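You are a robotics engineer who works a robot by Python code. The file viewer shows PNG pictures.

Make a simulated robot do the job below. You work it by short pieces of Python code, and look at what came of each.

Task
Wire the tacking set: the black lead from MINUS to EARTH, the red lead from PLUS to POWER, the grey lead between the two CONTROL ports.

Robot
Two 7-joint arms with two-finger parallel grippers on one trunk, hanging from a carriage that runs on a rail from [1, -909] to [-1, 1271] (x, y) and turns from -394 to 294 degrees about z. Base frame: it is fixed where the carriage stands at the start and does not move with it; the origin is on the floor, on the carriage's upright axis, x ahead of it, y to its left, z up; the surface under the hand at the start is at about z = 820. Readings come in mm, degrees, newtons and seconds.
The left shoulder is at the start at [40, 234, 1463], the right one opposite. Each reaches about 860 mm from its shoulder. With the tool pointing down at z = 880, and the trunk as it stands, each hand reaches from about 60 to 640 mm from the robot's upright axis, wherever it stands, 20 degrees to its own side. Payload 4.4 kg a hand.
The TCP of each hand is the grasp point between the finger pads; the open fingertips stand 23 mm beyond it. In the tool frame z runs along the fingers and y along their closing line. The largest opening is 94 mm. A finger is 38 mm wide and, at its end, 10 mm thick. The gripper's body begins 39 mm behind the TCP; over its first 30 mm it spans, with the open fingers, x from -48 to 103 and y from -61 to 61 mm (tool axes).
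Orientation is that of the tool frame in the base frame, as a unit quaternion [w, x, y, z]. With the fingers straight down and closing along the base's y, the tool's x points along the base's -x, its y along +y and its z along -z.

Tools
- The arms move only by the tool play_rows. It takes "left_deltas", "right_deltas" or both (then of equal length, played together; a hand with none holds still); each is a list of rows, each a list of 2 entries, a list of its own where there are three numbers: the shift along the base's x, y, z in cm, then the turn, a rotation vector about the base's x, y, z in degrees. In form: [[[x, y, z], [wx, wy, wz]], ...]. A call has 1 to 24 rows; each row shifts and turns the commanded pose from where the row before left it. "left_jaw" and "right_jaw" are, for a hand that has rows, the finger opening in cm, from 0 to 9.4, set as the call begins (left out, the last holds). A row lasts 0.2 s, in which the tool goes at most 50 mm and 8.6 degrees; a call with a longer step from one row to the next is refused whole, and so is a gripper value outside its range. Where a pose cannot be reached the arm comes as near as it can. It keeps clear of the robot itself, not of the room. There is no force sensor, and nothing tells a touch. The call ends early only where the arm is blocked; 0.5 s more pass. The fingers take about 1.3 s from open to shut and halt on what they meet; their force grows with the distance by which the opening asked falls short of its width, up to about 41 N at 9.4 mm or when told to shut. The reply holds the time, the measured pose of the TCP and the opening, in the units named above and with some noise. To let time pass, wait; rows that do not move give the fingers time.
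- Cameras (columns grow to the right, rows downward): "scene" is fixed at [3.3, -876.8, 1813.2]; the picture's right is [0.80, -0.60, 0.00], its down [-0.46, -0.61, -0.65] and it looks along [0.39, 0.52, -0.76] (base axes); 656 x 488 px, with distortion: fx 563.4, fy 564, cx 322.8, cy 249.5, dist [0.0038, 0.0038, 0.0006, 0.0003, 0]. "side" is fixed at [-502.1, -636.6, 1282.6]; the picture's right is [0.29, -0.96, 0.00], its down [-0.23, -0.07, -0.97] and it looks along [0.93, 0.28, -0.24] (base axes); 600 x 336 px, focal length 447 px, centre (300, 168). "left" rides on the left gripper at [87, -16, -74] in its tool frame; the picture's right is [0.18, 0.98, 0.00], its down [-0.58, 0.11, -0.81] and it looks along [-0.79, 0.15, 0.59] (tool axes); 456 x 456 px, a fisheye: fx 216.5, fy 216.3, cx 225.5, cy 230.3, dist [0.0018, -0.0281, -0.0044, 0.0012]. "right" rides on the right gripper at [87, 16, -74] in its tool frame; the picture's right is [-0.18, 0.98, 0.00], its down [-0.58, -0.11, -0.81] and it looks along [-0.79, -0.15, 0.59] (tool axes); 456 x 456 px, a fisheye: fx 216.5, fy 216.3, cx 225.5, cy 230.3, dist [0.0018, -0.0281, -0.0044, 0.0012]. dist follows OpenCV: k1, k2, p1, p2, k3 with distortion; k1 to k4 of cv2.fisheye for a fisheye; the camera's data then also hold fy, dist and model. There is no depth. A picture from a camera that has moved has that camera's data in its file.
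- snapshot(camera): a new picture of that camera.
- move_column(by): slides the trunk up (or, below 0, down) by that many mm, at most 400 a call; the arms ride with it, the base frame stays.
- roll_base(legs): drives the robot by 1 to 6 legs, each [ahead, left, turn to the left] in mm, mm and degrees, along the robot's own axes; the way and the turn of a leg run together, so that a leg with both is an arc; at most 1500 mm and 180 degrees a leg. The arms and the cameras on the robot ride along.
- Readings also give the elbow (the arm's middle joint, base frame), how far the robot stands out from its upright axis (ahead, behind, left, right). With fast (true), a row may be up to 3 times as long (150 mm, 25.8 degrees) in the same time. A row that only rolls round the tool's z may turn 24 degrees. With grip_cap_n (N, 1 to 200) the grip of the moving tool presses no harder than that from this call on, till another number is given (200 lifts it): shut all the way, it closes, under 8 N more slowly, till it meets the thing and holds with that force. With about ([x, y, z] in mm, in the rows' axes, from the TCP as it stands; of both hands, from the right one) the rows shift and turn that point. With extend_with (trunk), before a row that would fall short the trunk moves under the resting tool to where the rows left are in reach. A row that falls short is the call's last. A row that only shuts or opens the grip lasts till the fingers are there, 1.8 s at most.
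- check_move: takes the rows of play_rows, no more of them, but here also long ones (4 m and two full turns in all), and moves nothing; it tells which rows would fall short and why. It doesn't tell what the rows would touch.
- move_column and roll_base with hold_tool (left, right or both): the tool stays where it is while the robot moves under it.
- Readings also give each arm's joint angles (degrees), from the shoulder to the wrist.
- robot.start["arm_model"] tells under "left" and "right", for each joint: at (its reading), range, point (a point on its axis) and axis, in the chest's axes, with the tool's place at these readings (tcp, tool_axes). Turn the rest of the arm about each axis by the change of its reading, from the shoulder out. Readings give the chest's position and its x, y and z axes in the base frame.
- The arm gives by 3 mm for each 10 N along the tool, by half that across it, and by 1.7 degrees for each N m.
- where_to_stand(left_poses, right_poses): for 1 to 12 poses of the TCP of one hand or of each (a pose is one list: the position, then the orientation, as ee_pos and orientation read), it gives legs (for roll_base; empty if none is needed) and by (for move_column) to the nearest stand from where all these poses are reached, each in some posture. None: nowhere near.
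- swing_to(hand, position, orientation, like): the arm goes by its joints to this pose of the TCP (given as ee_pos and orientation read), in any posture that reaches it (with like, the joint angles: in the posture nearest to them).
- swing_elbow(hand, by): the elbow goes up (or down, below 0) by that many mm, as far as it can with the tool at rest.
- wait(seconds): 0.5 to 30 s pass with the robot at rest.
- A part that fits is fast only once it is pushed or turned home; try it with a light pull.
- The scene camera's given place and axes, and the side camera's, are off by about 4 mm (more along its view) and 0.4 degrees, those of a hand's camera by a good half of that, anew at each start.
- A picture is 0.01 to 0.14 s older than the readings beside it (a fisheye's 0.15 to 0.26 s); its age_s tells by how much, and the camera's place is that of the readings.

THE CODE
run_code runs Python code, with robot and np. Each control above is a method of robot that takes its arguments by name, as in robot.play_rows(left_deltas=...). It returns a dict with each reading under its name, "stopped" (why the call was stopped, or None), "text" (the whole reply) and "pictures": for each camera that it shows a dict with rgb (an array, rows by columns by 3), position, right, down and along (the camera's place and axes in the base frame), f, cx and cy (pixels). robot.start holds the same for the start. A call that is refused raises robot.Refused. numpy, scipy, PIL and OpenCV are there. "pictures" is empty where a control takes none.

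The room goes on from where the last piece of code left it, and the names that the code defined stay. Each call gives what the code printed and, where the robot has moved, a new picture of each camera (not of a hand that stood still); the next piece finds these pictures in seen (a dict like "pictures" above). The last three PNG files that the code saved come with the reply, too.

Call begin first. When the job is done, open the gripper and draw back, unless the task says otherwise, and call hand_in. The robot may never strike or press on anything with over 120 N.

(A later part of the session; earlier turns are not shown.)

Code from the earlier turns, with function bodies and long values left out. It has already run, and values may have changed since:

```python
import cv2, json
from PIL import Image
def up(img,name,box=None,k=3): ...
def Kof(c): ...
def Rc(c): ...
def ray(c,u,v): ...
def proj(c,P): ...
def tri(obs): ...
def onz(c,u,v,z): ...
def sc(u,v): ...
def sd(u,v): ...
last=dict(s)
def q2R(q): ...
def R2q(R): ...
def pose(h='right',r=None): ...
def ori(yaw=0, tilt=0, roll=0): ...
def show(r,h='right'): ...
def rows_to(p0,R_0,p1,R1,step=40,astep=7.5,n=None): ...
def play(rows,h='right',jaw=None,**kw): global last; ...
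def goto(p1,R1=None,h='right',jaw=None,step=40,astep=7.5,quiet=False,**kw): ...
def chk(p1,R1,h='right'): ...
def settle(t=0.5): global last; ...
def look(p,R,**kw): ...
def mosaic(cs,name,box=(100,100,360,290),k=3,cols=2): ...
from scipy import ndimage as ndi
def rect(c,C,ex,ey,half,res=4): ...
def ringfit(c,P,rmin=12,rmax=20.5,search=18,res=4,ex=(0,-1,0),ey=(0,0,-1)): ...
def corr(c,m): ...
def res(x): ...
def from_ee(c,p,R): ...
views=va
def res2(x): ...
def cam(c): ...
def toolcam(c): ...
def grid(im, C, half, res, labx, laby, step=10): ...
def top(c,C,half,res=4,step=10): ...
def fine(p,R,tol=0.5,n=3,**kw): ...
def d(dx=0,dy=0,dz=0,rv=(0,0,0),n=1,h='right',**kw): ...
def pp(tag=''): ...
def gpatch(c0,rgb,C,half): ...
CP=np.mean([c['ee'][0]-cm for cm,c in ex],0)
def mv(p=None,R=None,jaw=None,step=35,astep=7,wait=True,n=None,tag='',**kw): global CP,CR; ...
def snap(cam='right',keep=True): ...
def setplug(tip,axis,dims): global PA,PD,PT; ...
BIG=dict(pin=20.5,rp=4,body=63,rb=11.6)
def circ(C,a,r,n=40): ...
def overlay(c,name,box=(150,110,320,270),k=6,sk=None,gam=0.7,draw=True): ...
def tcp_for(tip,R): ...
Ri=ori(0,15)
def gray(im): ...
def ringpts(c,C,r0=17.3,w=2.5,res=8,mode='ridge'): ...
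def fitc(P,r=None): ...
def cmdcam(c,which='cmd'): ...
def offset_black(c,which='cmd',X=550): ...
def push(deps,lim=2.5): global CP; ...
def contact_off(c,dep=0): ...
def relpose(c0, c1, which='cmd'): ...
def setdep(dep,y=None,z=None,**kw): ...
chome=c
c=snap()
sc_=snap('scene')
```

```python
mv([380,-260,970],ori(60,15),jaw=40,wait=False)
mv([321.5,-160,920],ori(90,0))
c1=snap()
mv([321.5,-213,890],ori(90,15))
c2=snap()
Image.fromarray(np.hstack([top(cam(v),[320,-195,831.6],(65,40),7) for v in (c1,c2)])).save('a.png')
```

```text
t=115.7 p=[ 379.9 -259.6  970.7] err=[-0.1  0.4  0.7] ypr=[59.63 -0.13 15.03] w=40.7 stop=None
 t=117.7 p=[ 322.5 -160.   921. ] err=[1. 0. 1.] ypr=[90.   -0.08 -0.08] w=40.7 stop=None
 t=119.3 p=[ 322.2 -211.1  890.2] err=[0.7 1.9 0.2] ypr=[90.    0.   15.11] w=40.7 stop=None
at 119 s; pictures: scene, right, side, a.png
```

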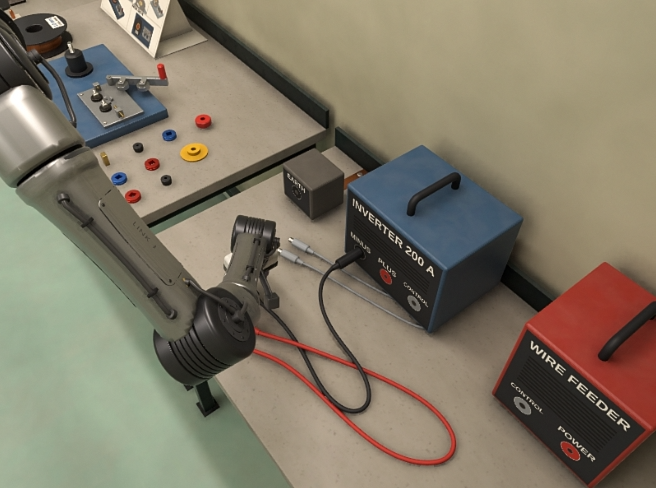

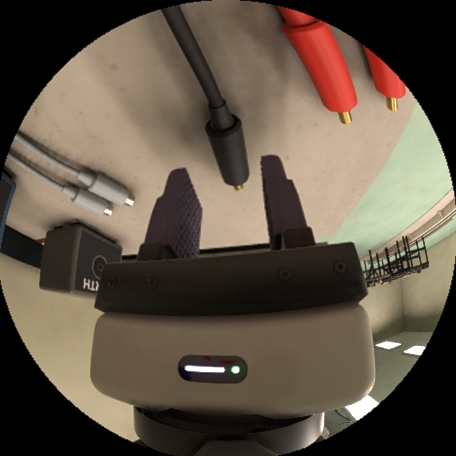

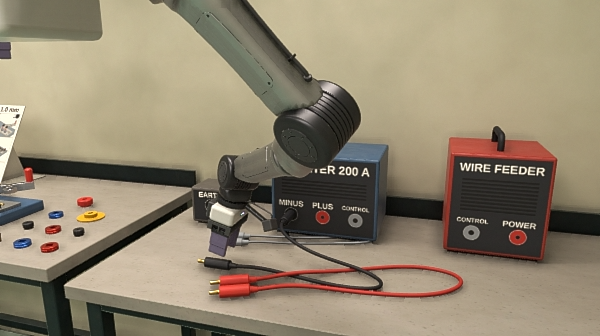

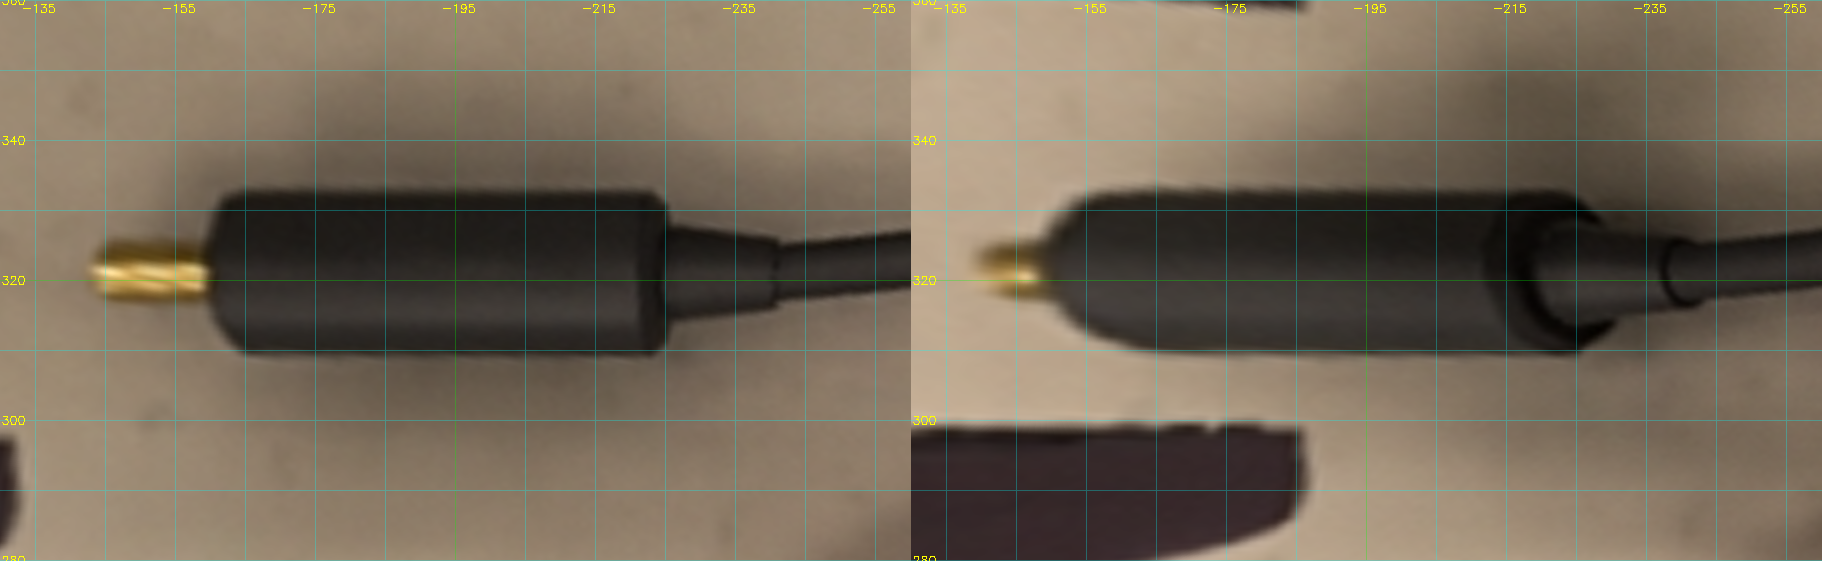

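```python
mv([321.3,-213,865]); mv([321.3,-213,849.5],step=6)
mv(jaw=0); settle(0.5); pp()
cg=snap()
setplug([321.3,-146,831.6],[0,1,0],BIG)
mv([321.3,-205,890],step=15)
cl=snap()
def rimview(v,res=14):
    tc=toolcam(v); ey=np.array([0,-1.,0]); ez=np.cross(PA,ey); ez*=np.sign(ez[2])
    C=PT-PA*PD['pin']
    im=rect(tc,C,ey,ez,20,res); im=(255*(im/255.)**.6).astype(np.uint8)
    im=grid(im,C,20,res,lambda a:-a,lambda b:-b,5); cv2.circle(im,(20*res,20*res),int(PD['rb']*res),(255,0,0),1); return im
def rimfit(v,a0=240,a1=335,res=8,sign=1):
    tc=toolcam(v); ey=np.array([0,-1.,0]); ez=np.cross(PA,ey); ez*=np.sign(ez[2]); C=PT-PA*PD['pin']; H=20
    g=ndi.gaussian_filter(gray(rect(tc,C,ey,ez,H,res)),1.5); rr=np.arange(PD['rb']-3,PD['rb']+3,.05); out=[]
    for t in np.radians(np.arange(a0,a1,4)):
        w=sign*np.gradient(ndi.map_coordinates(g,[(rr*np.sin(t)+H)*res,(rr*np.cos(t)+H)*res],order=1))
        w=np.clip(w-w.max()*.4,0,None); out.append((t,(w*rr).sum()/w.sum(),0))
    q,sdv=fitc(np.array(out),PD['rb']); return -q[0],-q[1],sdv
print(rimfit(cg),rimfit(cl))
PTs,PAs=PT.copy(),PA.copy()
PT=np.array([-58.98,0,34.1]); print('first plug',rimfit(views[15]),rimfit(views[16])); PT=PTs
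Image.fromarray(np.hstack([rimview(cg),rimview(cl)])).save('a.png')
```

```text
t=120.4 p=[ 321.  -211.4  865.6] err=[-0.3  1.6  0.6] ypr=[89.98 -0.16 15.11] w=40.7 stop=None
 t=121.8 p=[ 321.6 -213.   851.5] err=[0.3 0.  2. ] ypr=[89.98 -0.16 15.11] w=40.7 stop=None
 t=123.3 p=[ 321.5 -213.1  851.5] err=[ 0.2 -0.1  2. ] ypr=[89.98 -0.16 15.11] w=22.5 stop=None
 123.8 [ 321.5 -213.1  851.5] [89.98 -0.16 15.11] 22.5 [-0.7, -0.3, 1462.5] None
tip in tool [-59.84   0.    35.67] axis [-0.97  0.    0.26]
 t=125.4 p=[ 320.2 -205.8  891.1] err=[-1.1 -0.8  1.1] ypr=[89.98 -0.16 15.11] w=22.5 stop=None
(np.float64(-0.40416410675048414), np.float64(-0.06864400461650925), np.float64(0.16752580520068094)) (np.float64(-0.42067215711438105), np.float64(-0.06899664046377678), np.float64(0.17055114458570214))
first plug (np.float64(-0.3073854069788944), np.float64(0.16395715077045217), np.float64(0.12958732521843377)) (np.float64(-0.303310149840392), np.float64(0.17829925934210503), np.float64(0.12940909146525778))
at 125 s; pictures: scene, right, side, a.png
```

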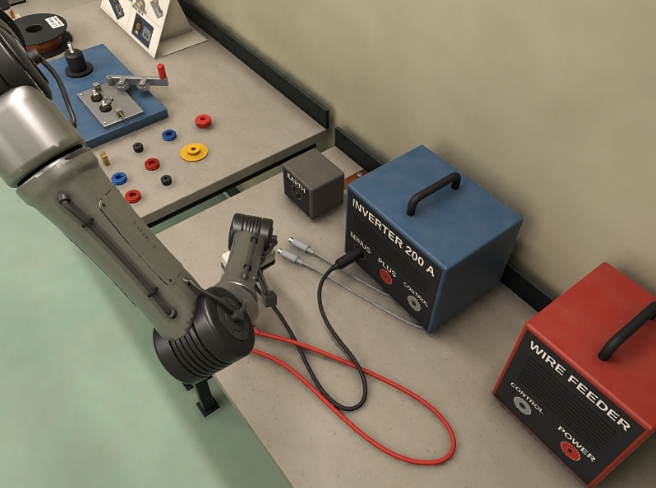

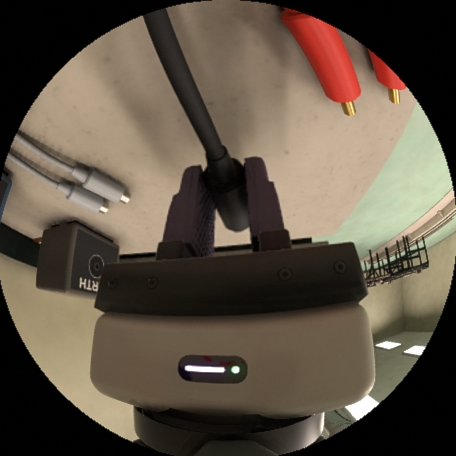

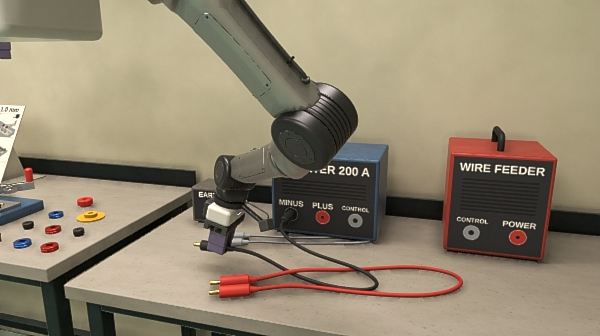

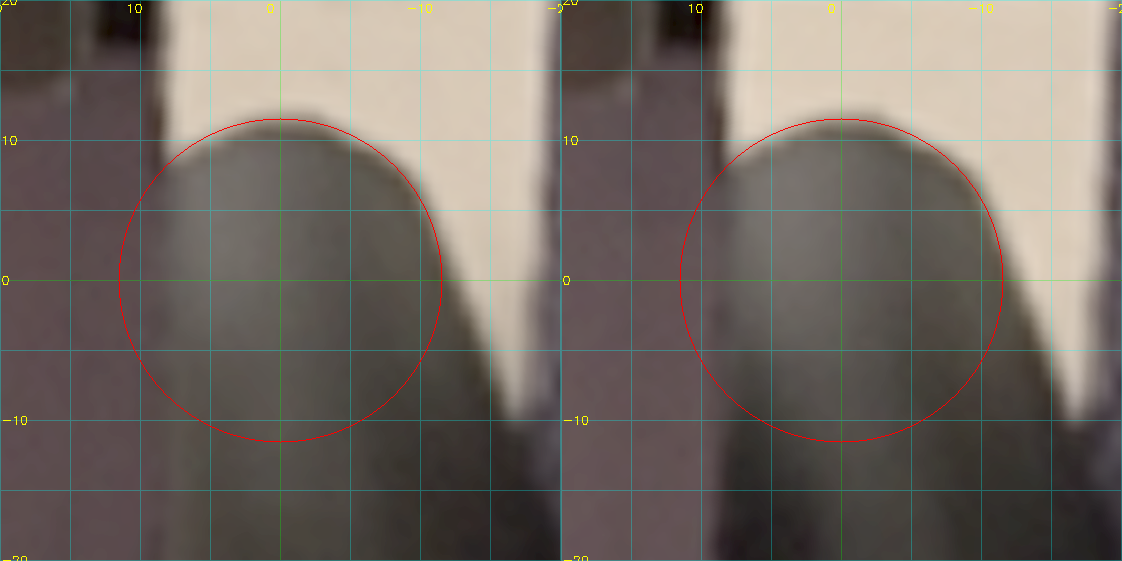

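```python
PT1=np.array([-58.98,0,34.1])
mv([330,-110,905],ori(65,15),step=20)
mv([400,-60,905],ori(20,15),step=15)
```

```text
t=127.4 p=[ 327.9 -110.8  906.1] err=[-2.1 -0.8  1.1] ypr=[64.79  0.06 15.14] w=22.5 stop=None
 t=129.8 p=[400.  -61.3 906.3] err=[ 0.  -1.3  1.3] ypr=[19.75  0.04 15.17] w=22.7 stop=None
at 130 s; pictures: scene, right, side
```

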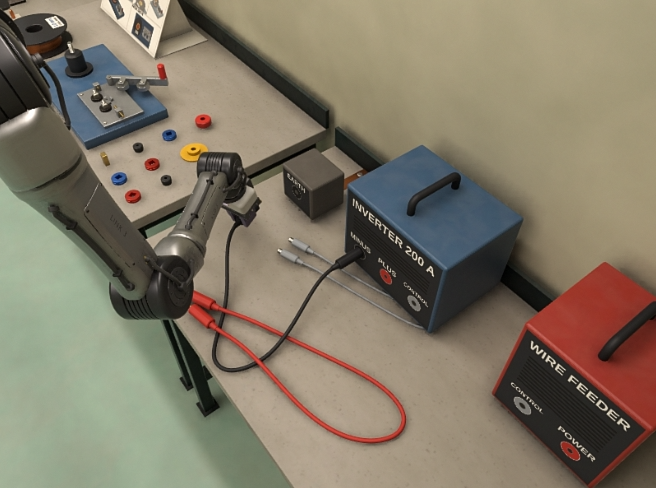

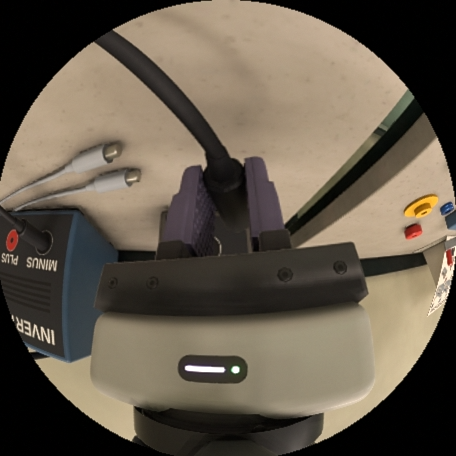

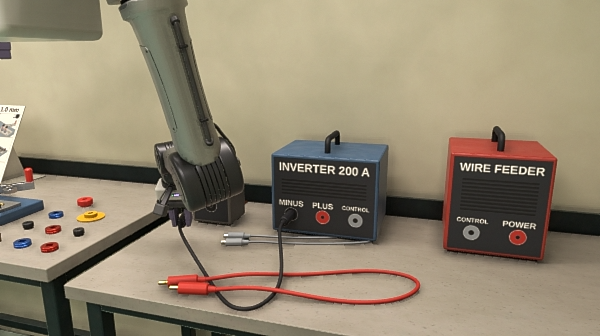

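```python
SK=np.array([550,-59.8,879.8])
mv(tcp_for(SK+[-30,0,0],Ri),Ri,step=12,astep=4)
c=snap(); up(c['rgb'],'c.png',(130,110,330,270),5)
mv(tcp_for(SK+[-4,0,0],Ri),Ri,step=10)
c=snap(); print(offset_black(c)); overlay(c,'a.png',(190,140,270,250),7,sk=SK,gam=0.5)
sd_c=snap('side'); up(sd_c['rgb'],'b.png',(120,190,440,330),5)
```

```text
t=131.9 p=[451.5 -60.  898.7] err=[-1.47 -0.2  -0.07] ypr=[ 0.11 -0.02 15.29] w=22.7 stop=None
 t=133.6 p=[477.3 -60.8 900.4] err=[-1.67 -1.    1.63] ypr=[-0.23  0.03 15.29] w=22.7 stop=None
(array([ 0.  ,  1.35, -1.41]), np.int64(27), np.float64(0.1686000545445408))
at 134 s; pictures: scene, right, side, c.png, a.png, b.png
```

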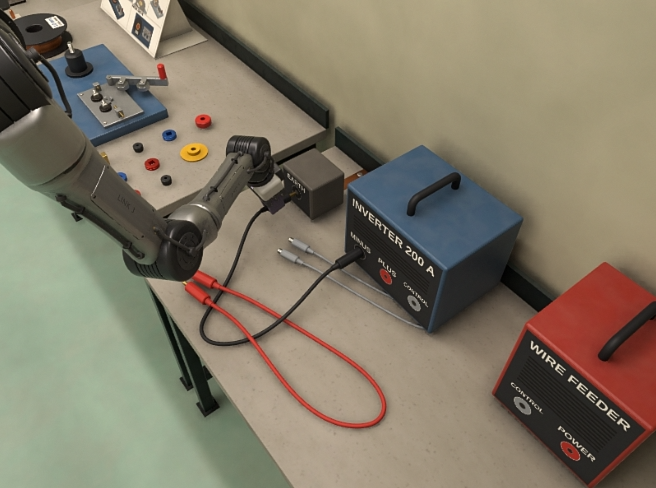

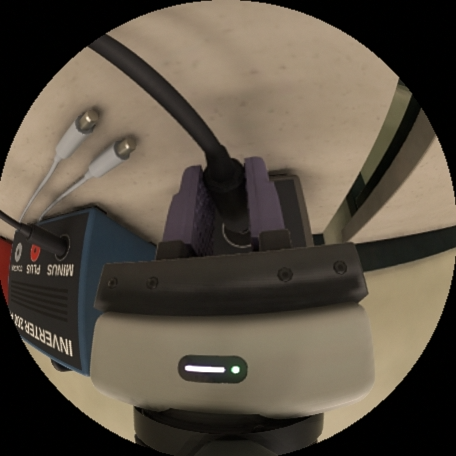

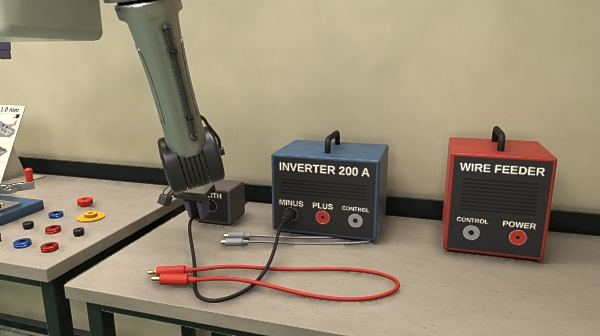

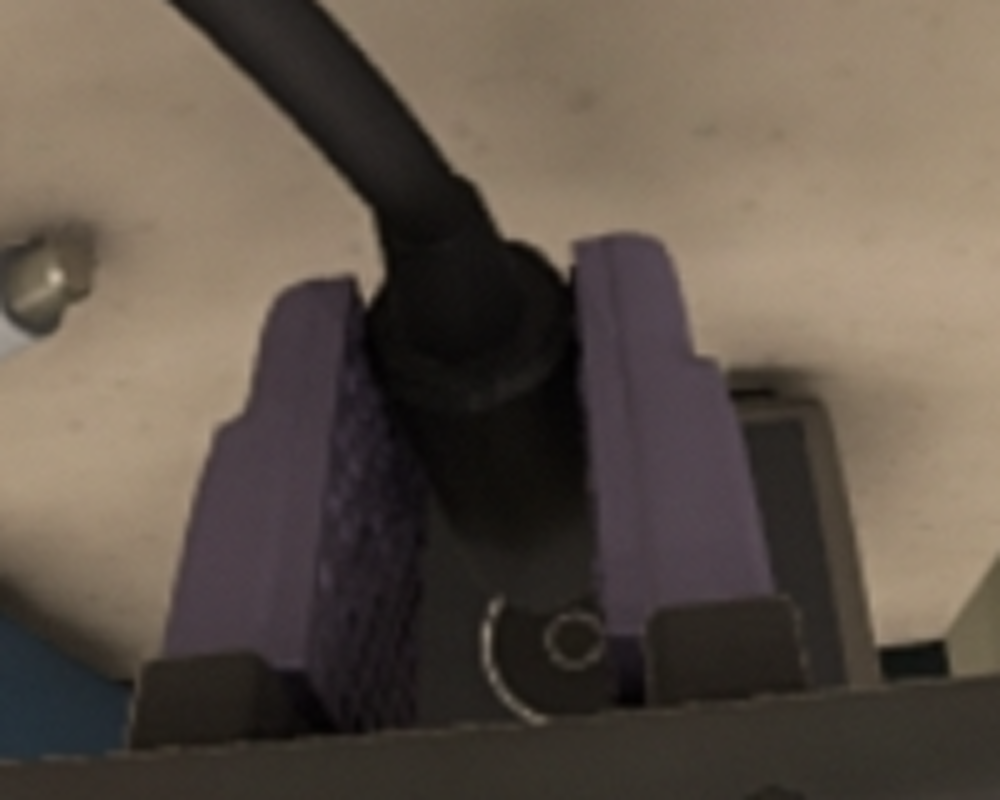

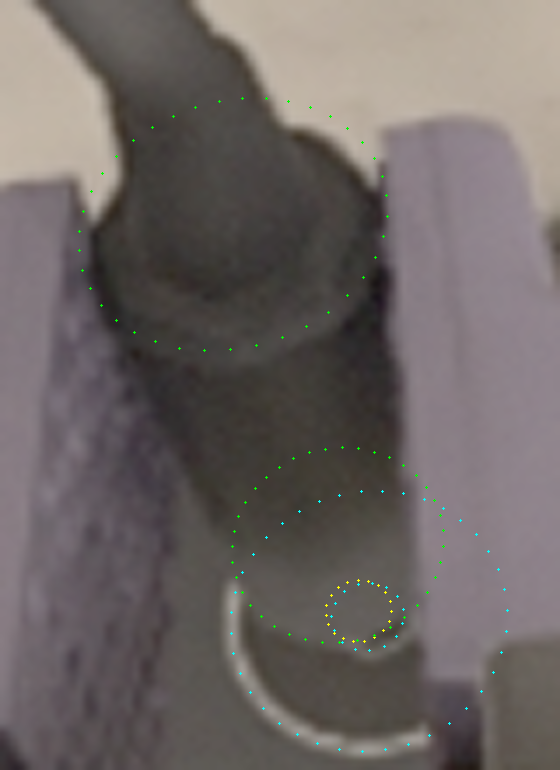

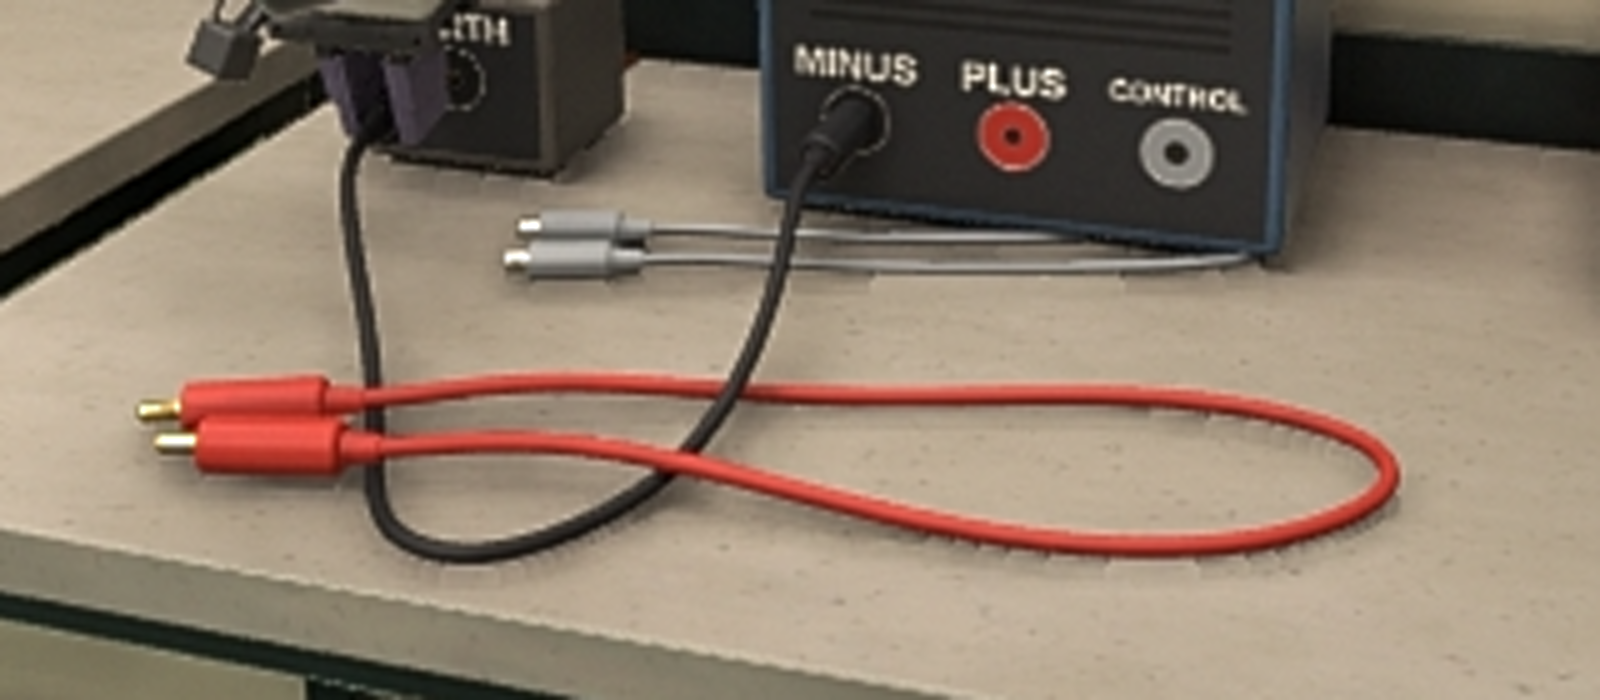

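```python
def enh(im,lo=10,hi=90):
    return (255*np.clip((im.astype(float)-lo)/(hi-lo),0,1)**.8).astype(np.uint8)
def rimview(v,res=12,back=0,lo=5,hi=90,H=20):
    tc=toolcam(v); ey=np.array([0,-1.,0]); ez=np.cross(PA,ey); ez*=np.sign(ez[2])
    C=PT-PA*(PD['pin']+back)
    im=enh(rect(tc,C,ey,ez,H,res),lo,hi)
    im=grid(im,C,H,res,lambda a:-a,lambda b:-b,5); cv2.circle(im,(H*res,H*res),int(PD['rb']*res),(255,0,0),1); return im
vv=(cl,views[-2],views[-1])
Image.fromarray(np.vstack([np.hstack([rimview(v) for v in vv]),np.hstack([rimview(v,back=57.5,lo=0,hi=70) for v in vv])])).save('a.png')
```

```text
at 134 s; pictures: a.png
```

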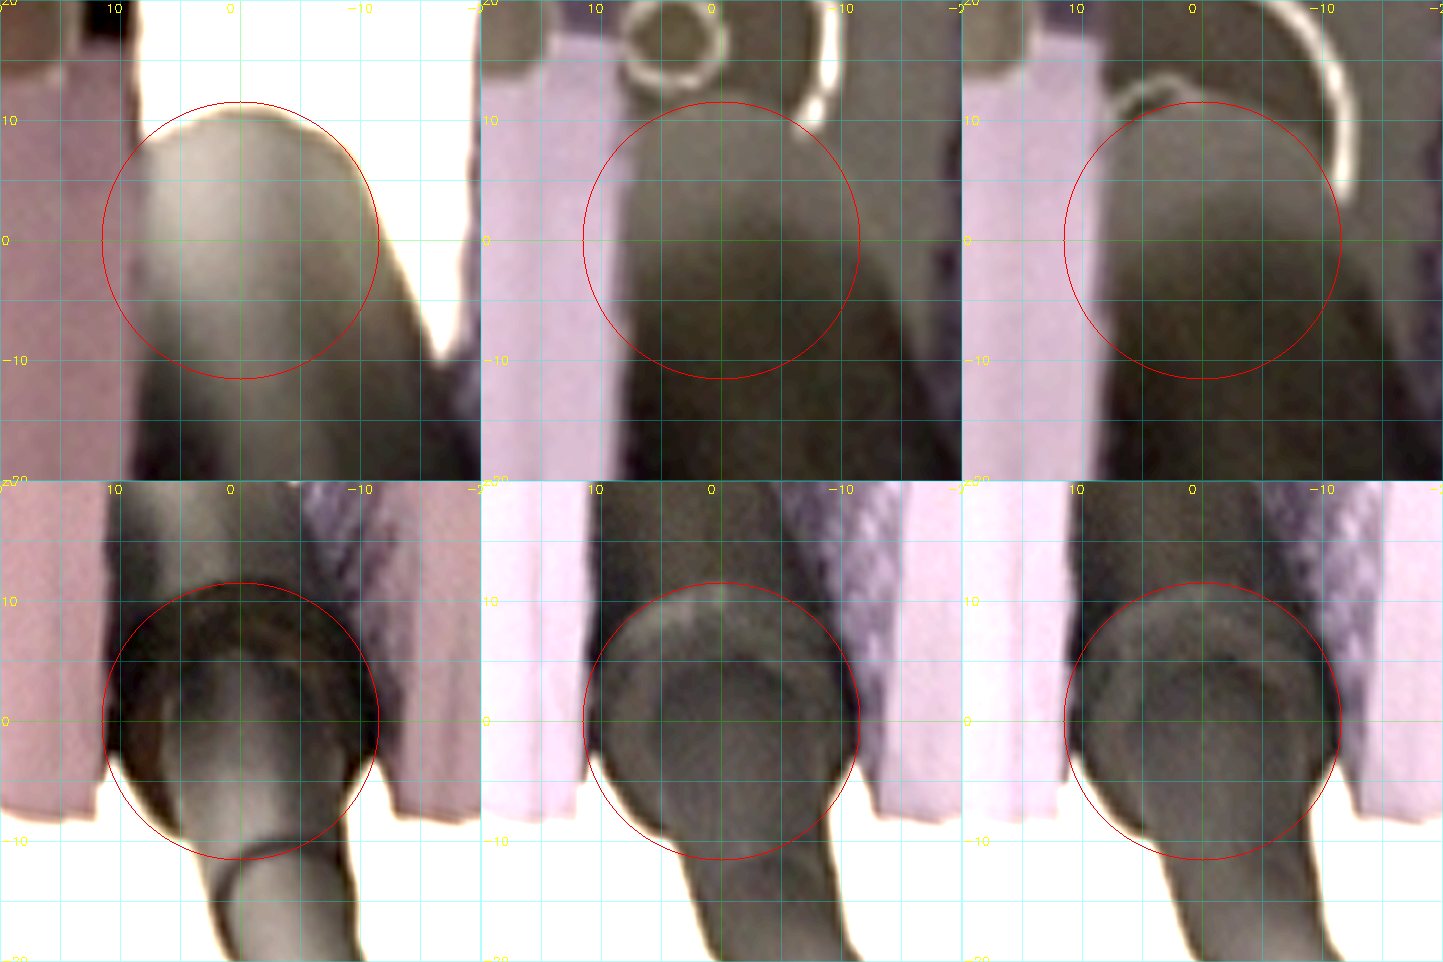

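```python
def tipx(): 
    p,R=pose(); return (p+R.apply(PT))[0]-550
def trial(y,z,dep=4.5,back=-2.5,fn=None):
    setdep(back,wait=False,step=3); setdep(back,y,z,wait=False); 
    setdep(dep,tag='  probe')
    c=snap(); t=tipx(); o=(fn or contact_off)(c,max(0,t) if t>1.5 else 0)
    print(f'  y={y:.2f} z={z:.2f} tip depth {t:.1f} offset',o)
    return t,o[0],c
t,o,c=trial(CP[1]+1.6,CP[2]-1.3,dep=5.5)
```

```text
t=134.1 p=[480.3 -60.7 901.4] err=[-0.17 -0.9   2.63] ypr=[-0.23  0.03 15.29] w=22.7 stop=None
 t=134.7 p=[480.  -59.7 899.2] err=[-0.47 -1.5   1.73] ypr=[-0.23  0.03 15.29] w=22.7 stop=None
  probe t=136.5 p=[483.8 -59.1 898.9] err=[-4.67 -0.9   1.43] ypr=[-0.36 -0.07 14.93] w=22.7 stop=None
  y=-58.20 z=897.47 tip depth 0.8 offset (array([ 0.  , -0.59, -0.41]), np.int64(27), np.float64(0.17077451908855118))
at 137 s; pictures: scene, right, side
```

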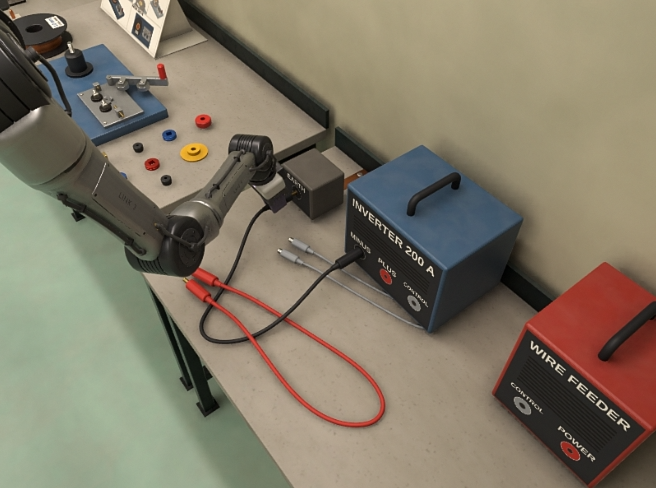

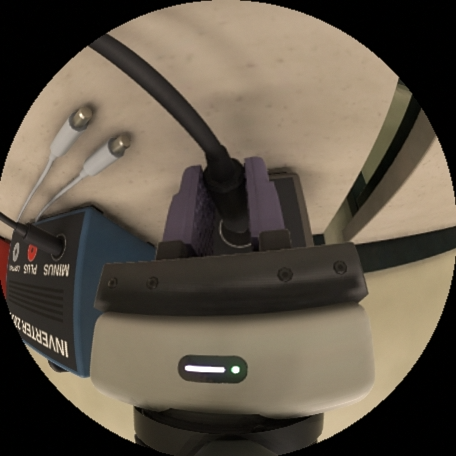

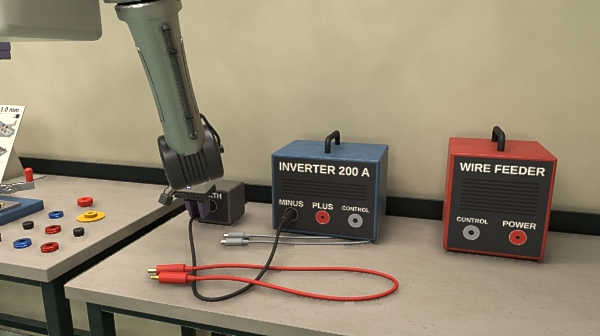

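```python
def circle(r,n=8):
    global CP
    pts=[np.zeros(3)]+[np.array([0,r*np.cos(t),r*np.sin(t)]) for t in np.linspace(np.pi/2,2.5*np.pi,n+1)]+[np.zeros(3)]
    rows=[[list(map(float,(b-a)/10)),[0,0,0]] for a,b in zip(pts[:-1],pts[1:])]
    r_=play(rows); settle()
    return r_
cref=c
setdep(4)
for r in (0.8,1.4,2.0):
    circle(r); c=snap(); rp=relpose(cref,c); print(r,tipx(),rp,contact_off(c)[0])
    if rp[0][0]>1.0: break
```

```text
t=137.3 p=[483.8 -59.1 898.8] err=[-3.17 -0.9   1.33] ypr=[-0.36 -0.07 15.17] w=22.7 stop=None
0.8 3.462162539919973 (array([ 2.58, -0.61, -0.53, -0.04, -0.32,  0.01]), 130, np.float64(1.0512571039126613)) [ 0.   -0.69 -1.47]
at 140 s; pictures: scene, side
```

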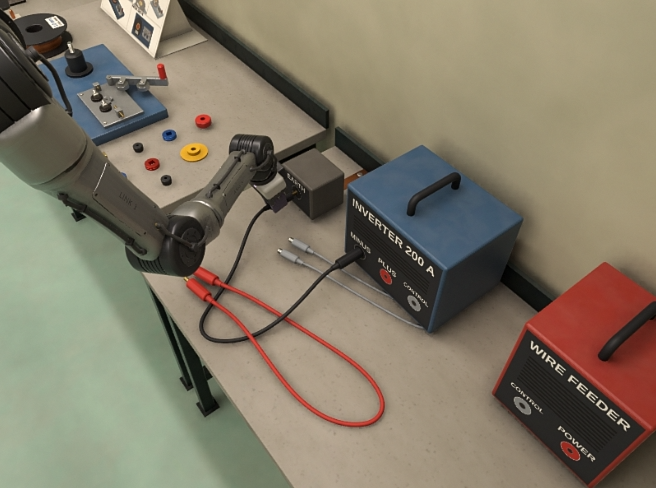

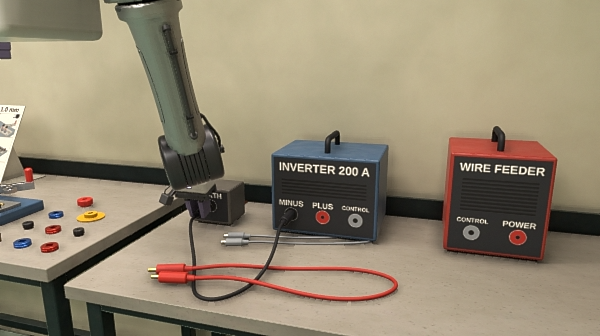

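```python
print(contact_off(c,2.6))
sc0=snap('scene')
def seat(deps,lim=8.5):
    for dep in deps:
        setdep(dep,tag=f'dep {dep}'); print('      tip',round(tipx(),1))
        if last['stopped'] or pose()[0][0]-CP[0]<-lim: break
seat((8,12,16,19,22,24,26,28))
c=snap(); overlay(c,'a.png',(190,140,270,250),7,gam=0.5)
sc_=snap('scene'); mosaic([sc0,sc_],'b.png',(240,130,370,240),6)
```

```text
(array([ 0.  , -0.26, -0.66]), np.int64(27), np.float64(0.12265056358645601))
dep 8 t=141.3 p=[488.7 -59.2 898.1] err=[-2.27 -1.    0.63] ypr=[-0.13 -0.1  15.4 ] w=22.4 stop=None
      tip 5.9
dep 12 t=142.3 p=[491.7 -58.7 898.1] err=[-3.27 -0.5   0.63] ypr=[-0.13 -0.1  15.17] w=22.4 stop=None
      tip 8.8
dep 16 t=143.5 p=[496.4 -59.4 898.4] err=[-2.57 -1.2   0.93] ypr=[-0.13 -0.1  15.29] w=22.4 stop=None
      tip 13.5
dep 19 t=144.6 p=[497.2 -58.9 898.5] err=[-4.77 -0.7   1.03] ypr=[-0.13 -0.1  15.29] w=22.4 stop=None
      tip 14.3
dep 22 t=145.7 p=[498.3 -59.  898.9] err=[-6.67 -0.8   1.43] ypr=[-0.14 -0.21 15.29] w=22.4 stop=None
      tip 15.4
dep 24 t=146.6 p=[498.  -58.7 899. ] err=[-8.97 -0.5   1.53] ypr=[-0.14 -0.21 15.29] w=22.4 stop=None
      tip 15.1
at 147 s; pictures: scene, right, side, a.png, b.png
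```

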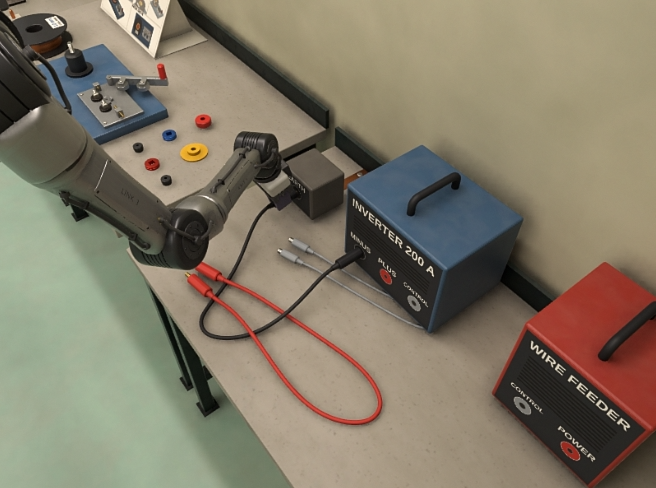

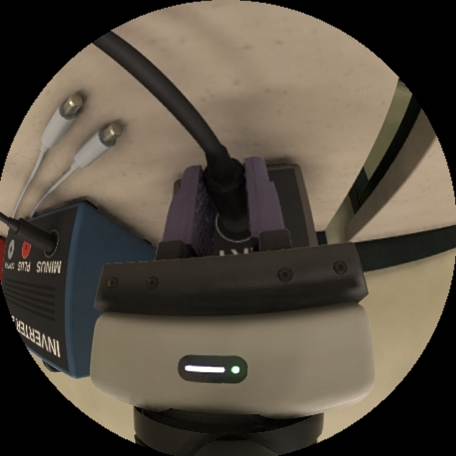

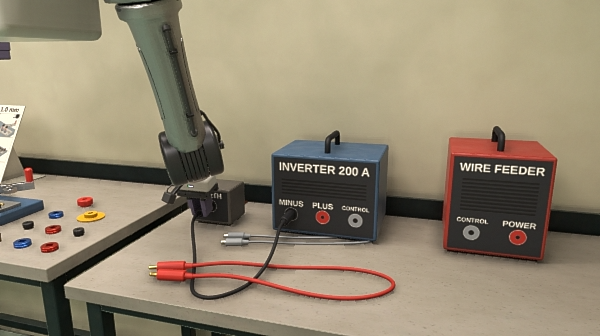

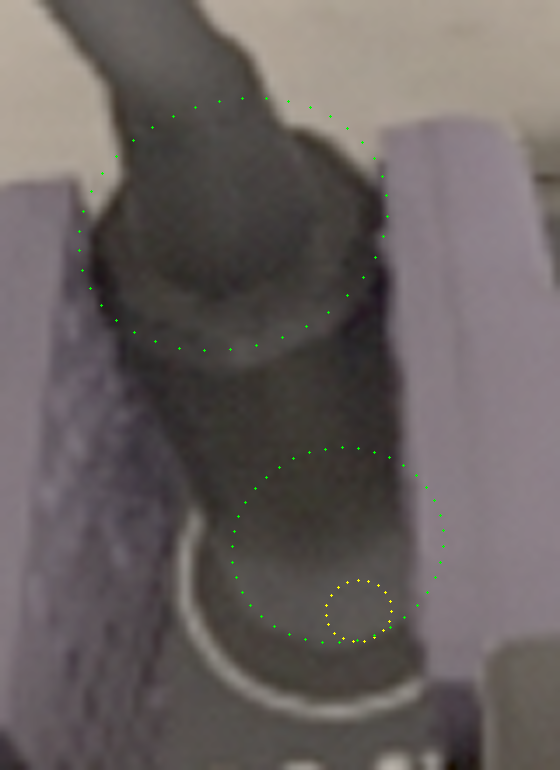

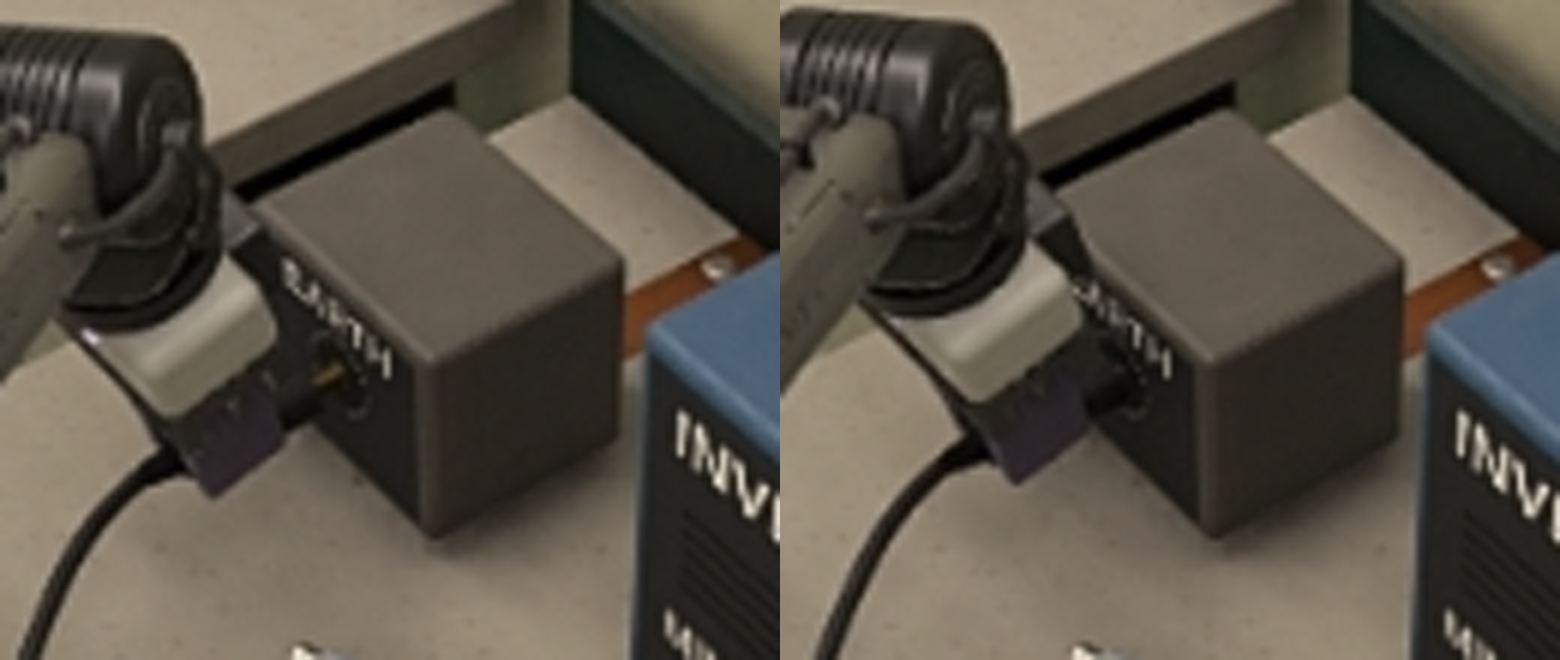

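```python
cref=c
for r in (0.7,1.2):
    circle(r); c=snap(); print(r,tipx(),pose()[0]-CP,relpose(cref,c))
    if tipx()>17.8: break
```

```text
0.7 16.825287860559115 [-7.27 -0.5   1.33] (array([ 2.02, -0.29, -0.35, -0.02, -0.2 ,  0.1 ]), 113, np.float64(0.5010440356421952))
1.2 17.088218203728502 [-6.97 -0.4   1.33] (array([ 2.51, -0.18, -0.41, -0.03, -0.1 ,  0.04]), 124, np.float64(0.2605688973227842))
at 152 s; pictures: scene, side
```

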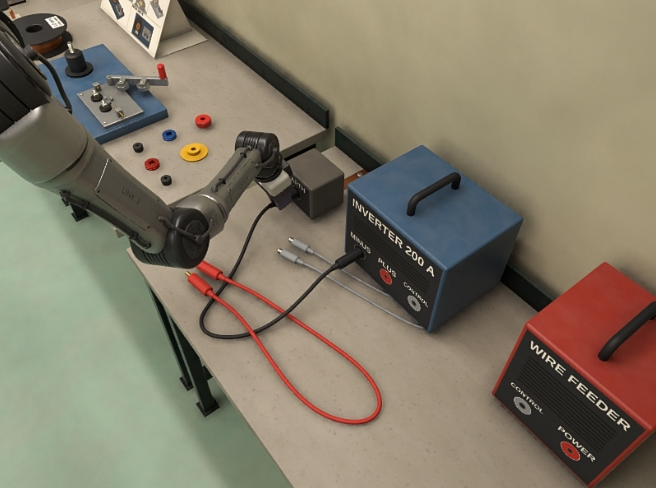

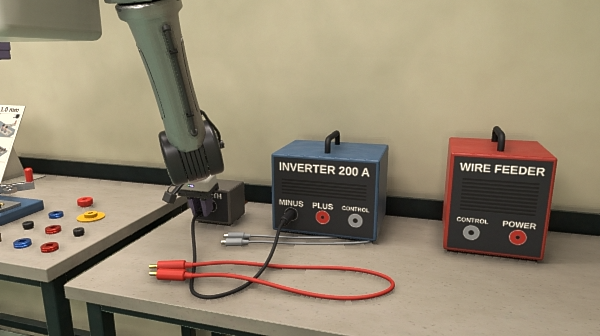

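```python
cref=c
for dep in (26.5,28,29):
    setdep(dep); circle(0.9); c=snap(); print(dep,tipx(),pose()[0]-CP,relpose(cref,c))
    if pose()[0][0]-CP[0]<-9.5: break
overlay(c,'a.png',(190,140,270,250),7,gam=0.5)
```

```text
t=152.9 p=[502. -58. 898.] err=[-7.47  0.2   0.53] ypr=[-0.13 -0.1  15.29] w=22.4 stop=None
26.5 19.450422568287536 [-7.07 -0.8   0.73] (array([ 2.4 , -0.11, -0.22, -0.06, -0.  , -0.01]), 129, np.float64(0.29806321997614305))
 t=156.6 p=[502.4 -59.1 898.2] err=[-8.57 -0.9   0.73] ypr=[-0.24 -0.08 15.06] w=22.4 stop=None
28 19.51316504289707 [-8.47 -0.9   0.73] (array([ 2.07, -0.1 ,  0.25,  0.01,  0.1 ,  0.1 ]), 132, np.float64(0.17955745251747146))
 t=160.3 p=[502.5 -59.  898.2] err=[-9.47 -0.8   0.73] ypr=[-0.26 -0.2  14.82] w=22.4 stop=None
29 19.469805090383943 [-9.47 -0.8   0.73] (array([ 2.  , -0.05,  0.23, -0.04,  0.12,  0.11]), 132, np.float64(0.20835532801008583))
at 163 s; pictures: scene, side, a.png
```

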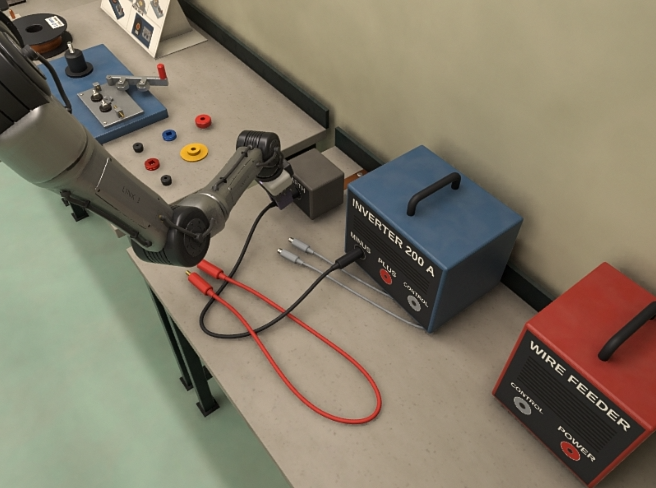

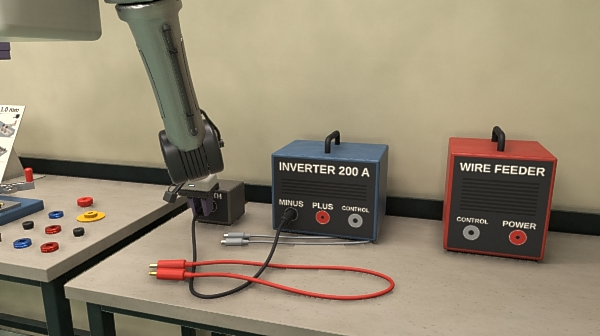

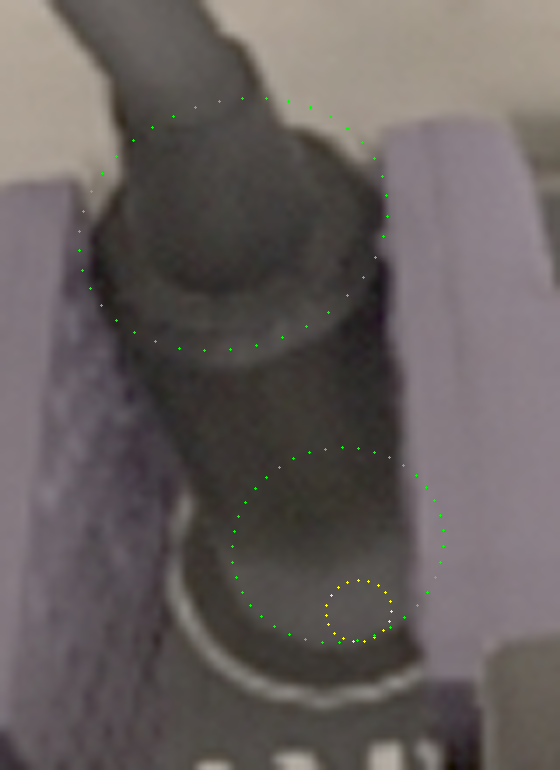

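```python
def finish(home,opening=45,pull=3):
    setdep(home,step=3,tag='neutral'); a=tipx()
    setdep(home-pull,step=2,tag='pull'); b=tipx()
    setdep(home+6,step=3,tag='repress'); c_=tipx()
    setdep(home+0.5,step=3,tag='neutral')
    print('tip depth neutral/pull/repress',a,b,c_)
    mv(jaw=opening); settle(0.5)
    mv(CP+[-8,0,45],step=15)
finish(19.5)
mv([440,-150,990],ori(20,15))
c=snap()
```

```text
neutral t=164.6 p=[502.4 -59.1 897.9] err=[-0.07 -0.9   0.43] ypr=[-0.23  0.03 15.17] w=22.4 stop=None
pull t=165.6 p=[502.3 -59.2 898. ] err=[ 2.83 -1.    0.53] ypr=[-0.11  0.02 15.17] w=22.4 stop=None
repress t=167.0 p=[502.3 -59.1 897.9] err=[-6.17 -0.9   0.43] ypr=[-0.13 -0.1  15.17] w=22.4 stop=None
neutral t=168.1 p=[502.3 -59.1 897.9] err=[-0.67 -0.9   0.43] ypr=[-0.21  0.14 15.17] w=22.4 stop=None
tip depth neutral/pull/repress 19.487915865129253 19.388296831408297 19.38821820372857
 t=169.3 p=[502.3 -59.1 897.9] err=[-0.67 -0.9   0.43] ypr=[-0.21  0.14 15.17] w=45.2 stop=None
 t=171.5 p=[495.1 -59.9 942.9] err=[ 0.13 -1.7   0.43] ypr=[-0.21  0.14 15.17] w=45.2 stop=None
 t=173.4 p=[ 439.1 -151.4  992.1] err=[-0.9 -1.4  2.1] ypr=[19.86 -0.09 15.16] w=45.2 stop=None
at 173 s; pictures: scene, right, side
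```

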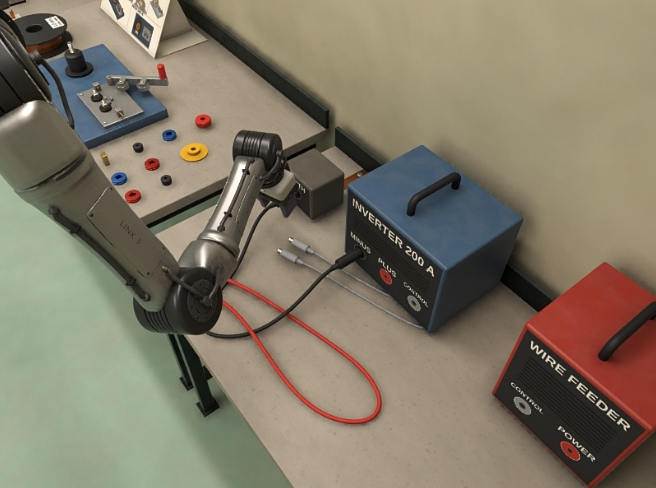

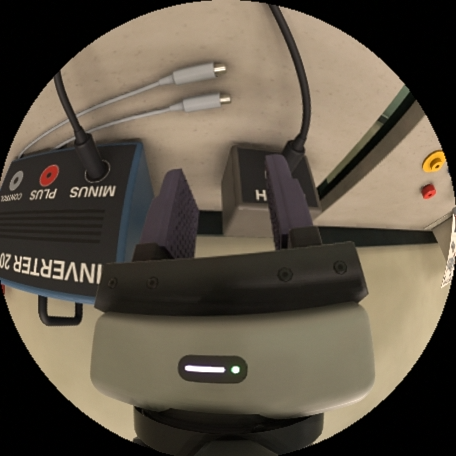

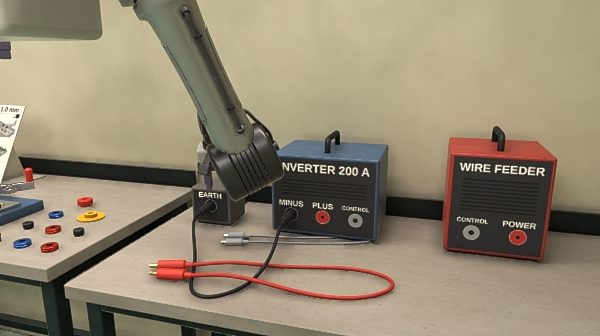

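```python
mv([470,-400,990],ori(0,0),jaw=94)
c1=snap()
Image.fromarray(top(cam(c1),[450,-360,823],(240,130),3.5,20)).save('a.png')
mv([440,-470,900],ori(0,30))
c2=snap(); up(c2['rgb'],'b.png',(110,100,370,260),6)
```

```text
t=175.9 p=[ 470.8 -399.7  990.1] err=[0.8 0.3 0.1] ypr=[-0.   -0.23  0.11] w=94.2 stop=None
 t=177.8 p=[ 440.  -470.8  901. ] err=[ 0.  -0.8  1. ] ypr=[-0.33  0.09 30.13] w=94.2 stop=None
at 178 s; pictures: scene, right, side, a.png, b.png
```

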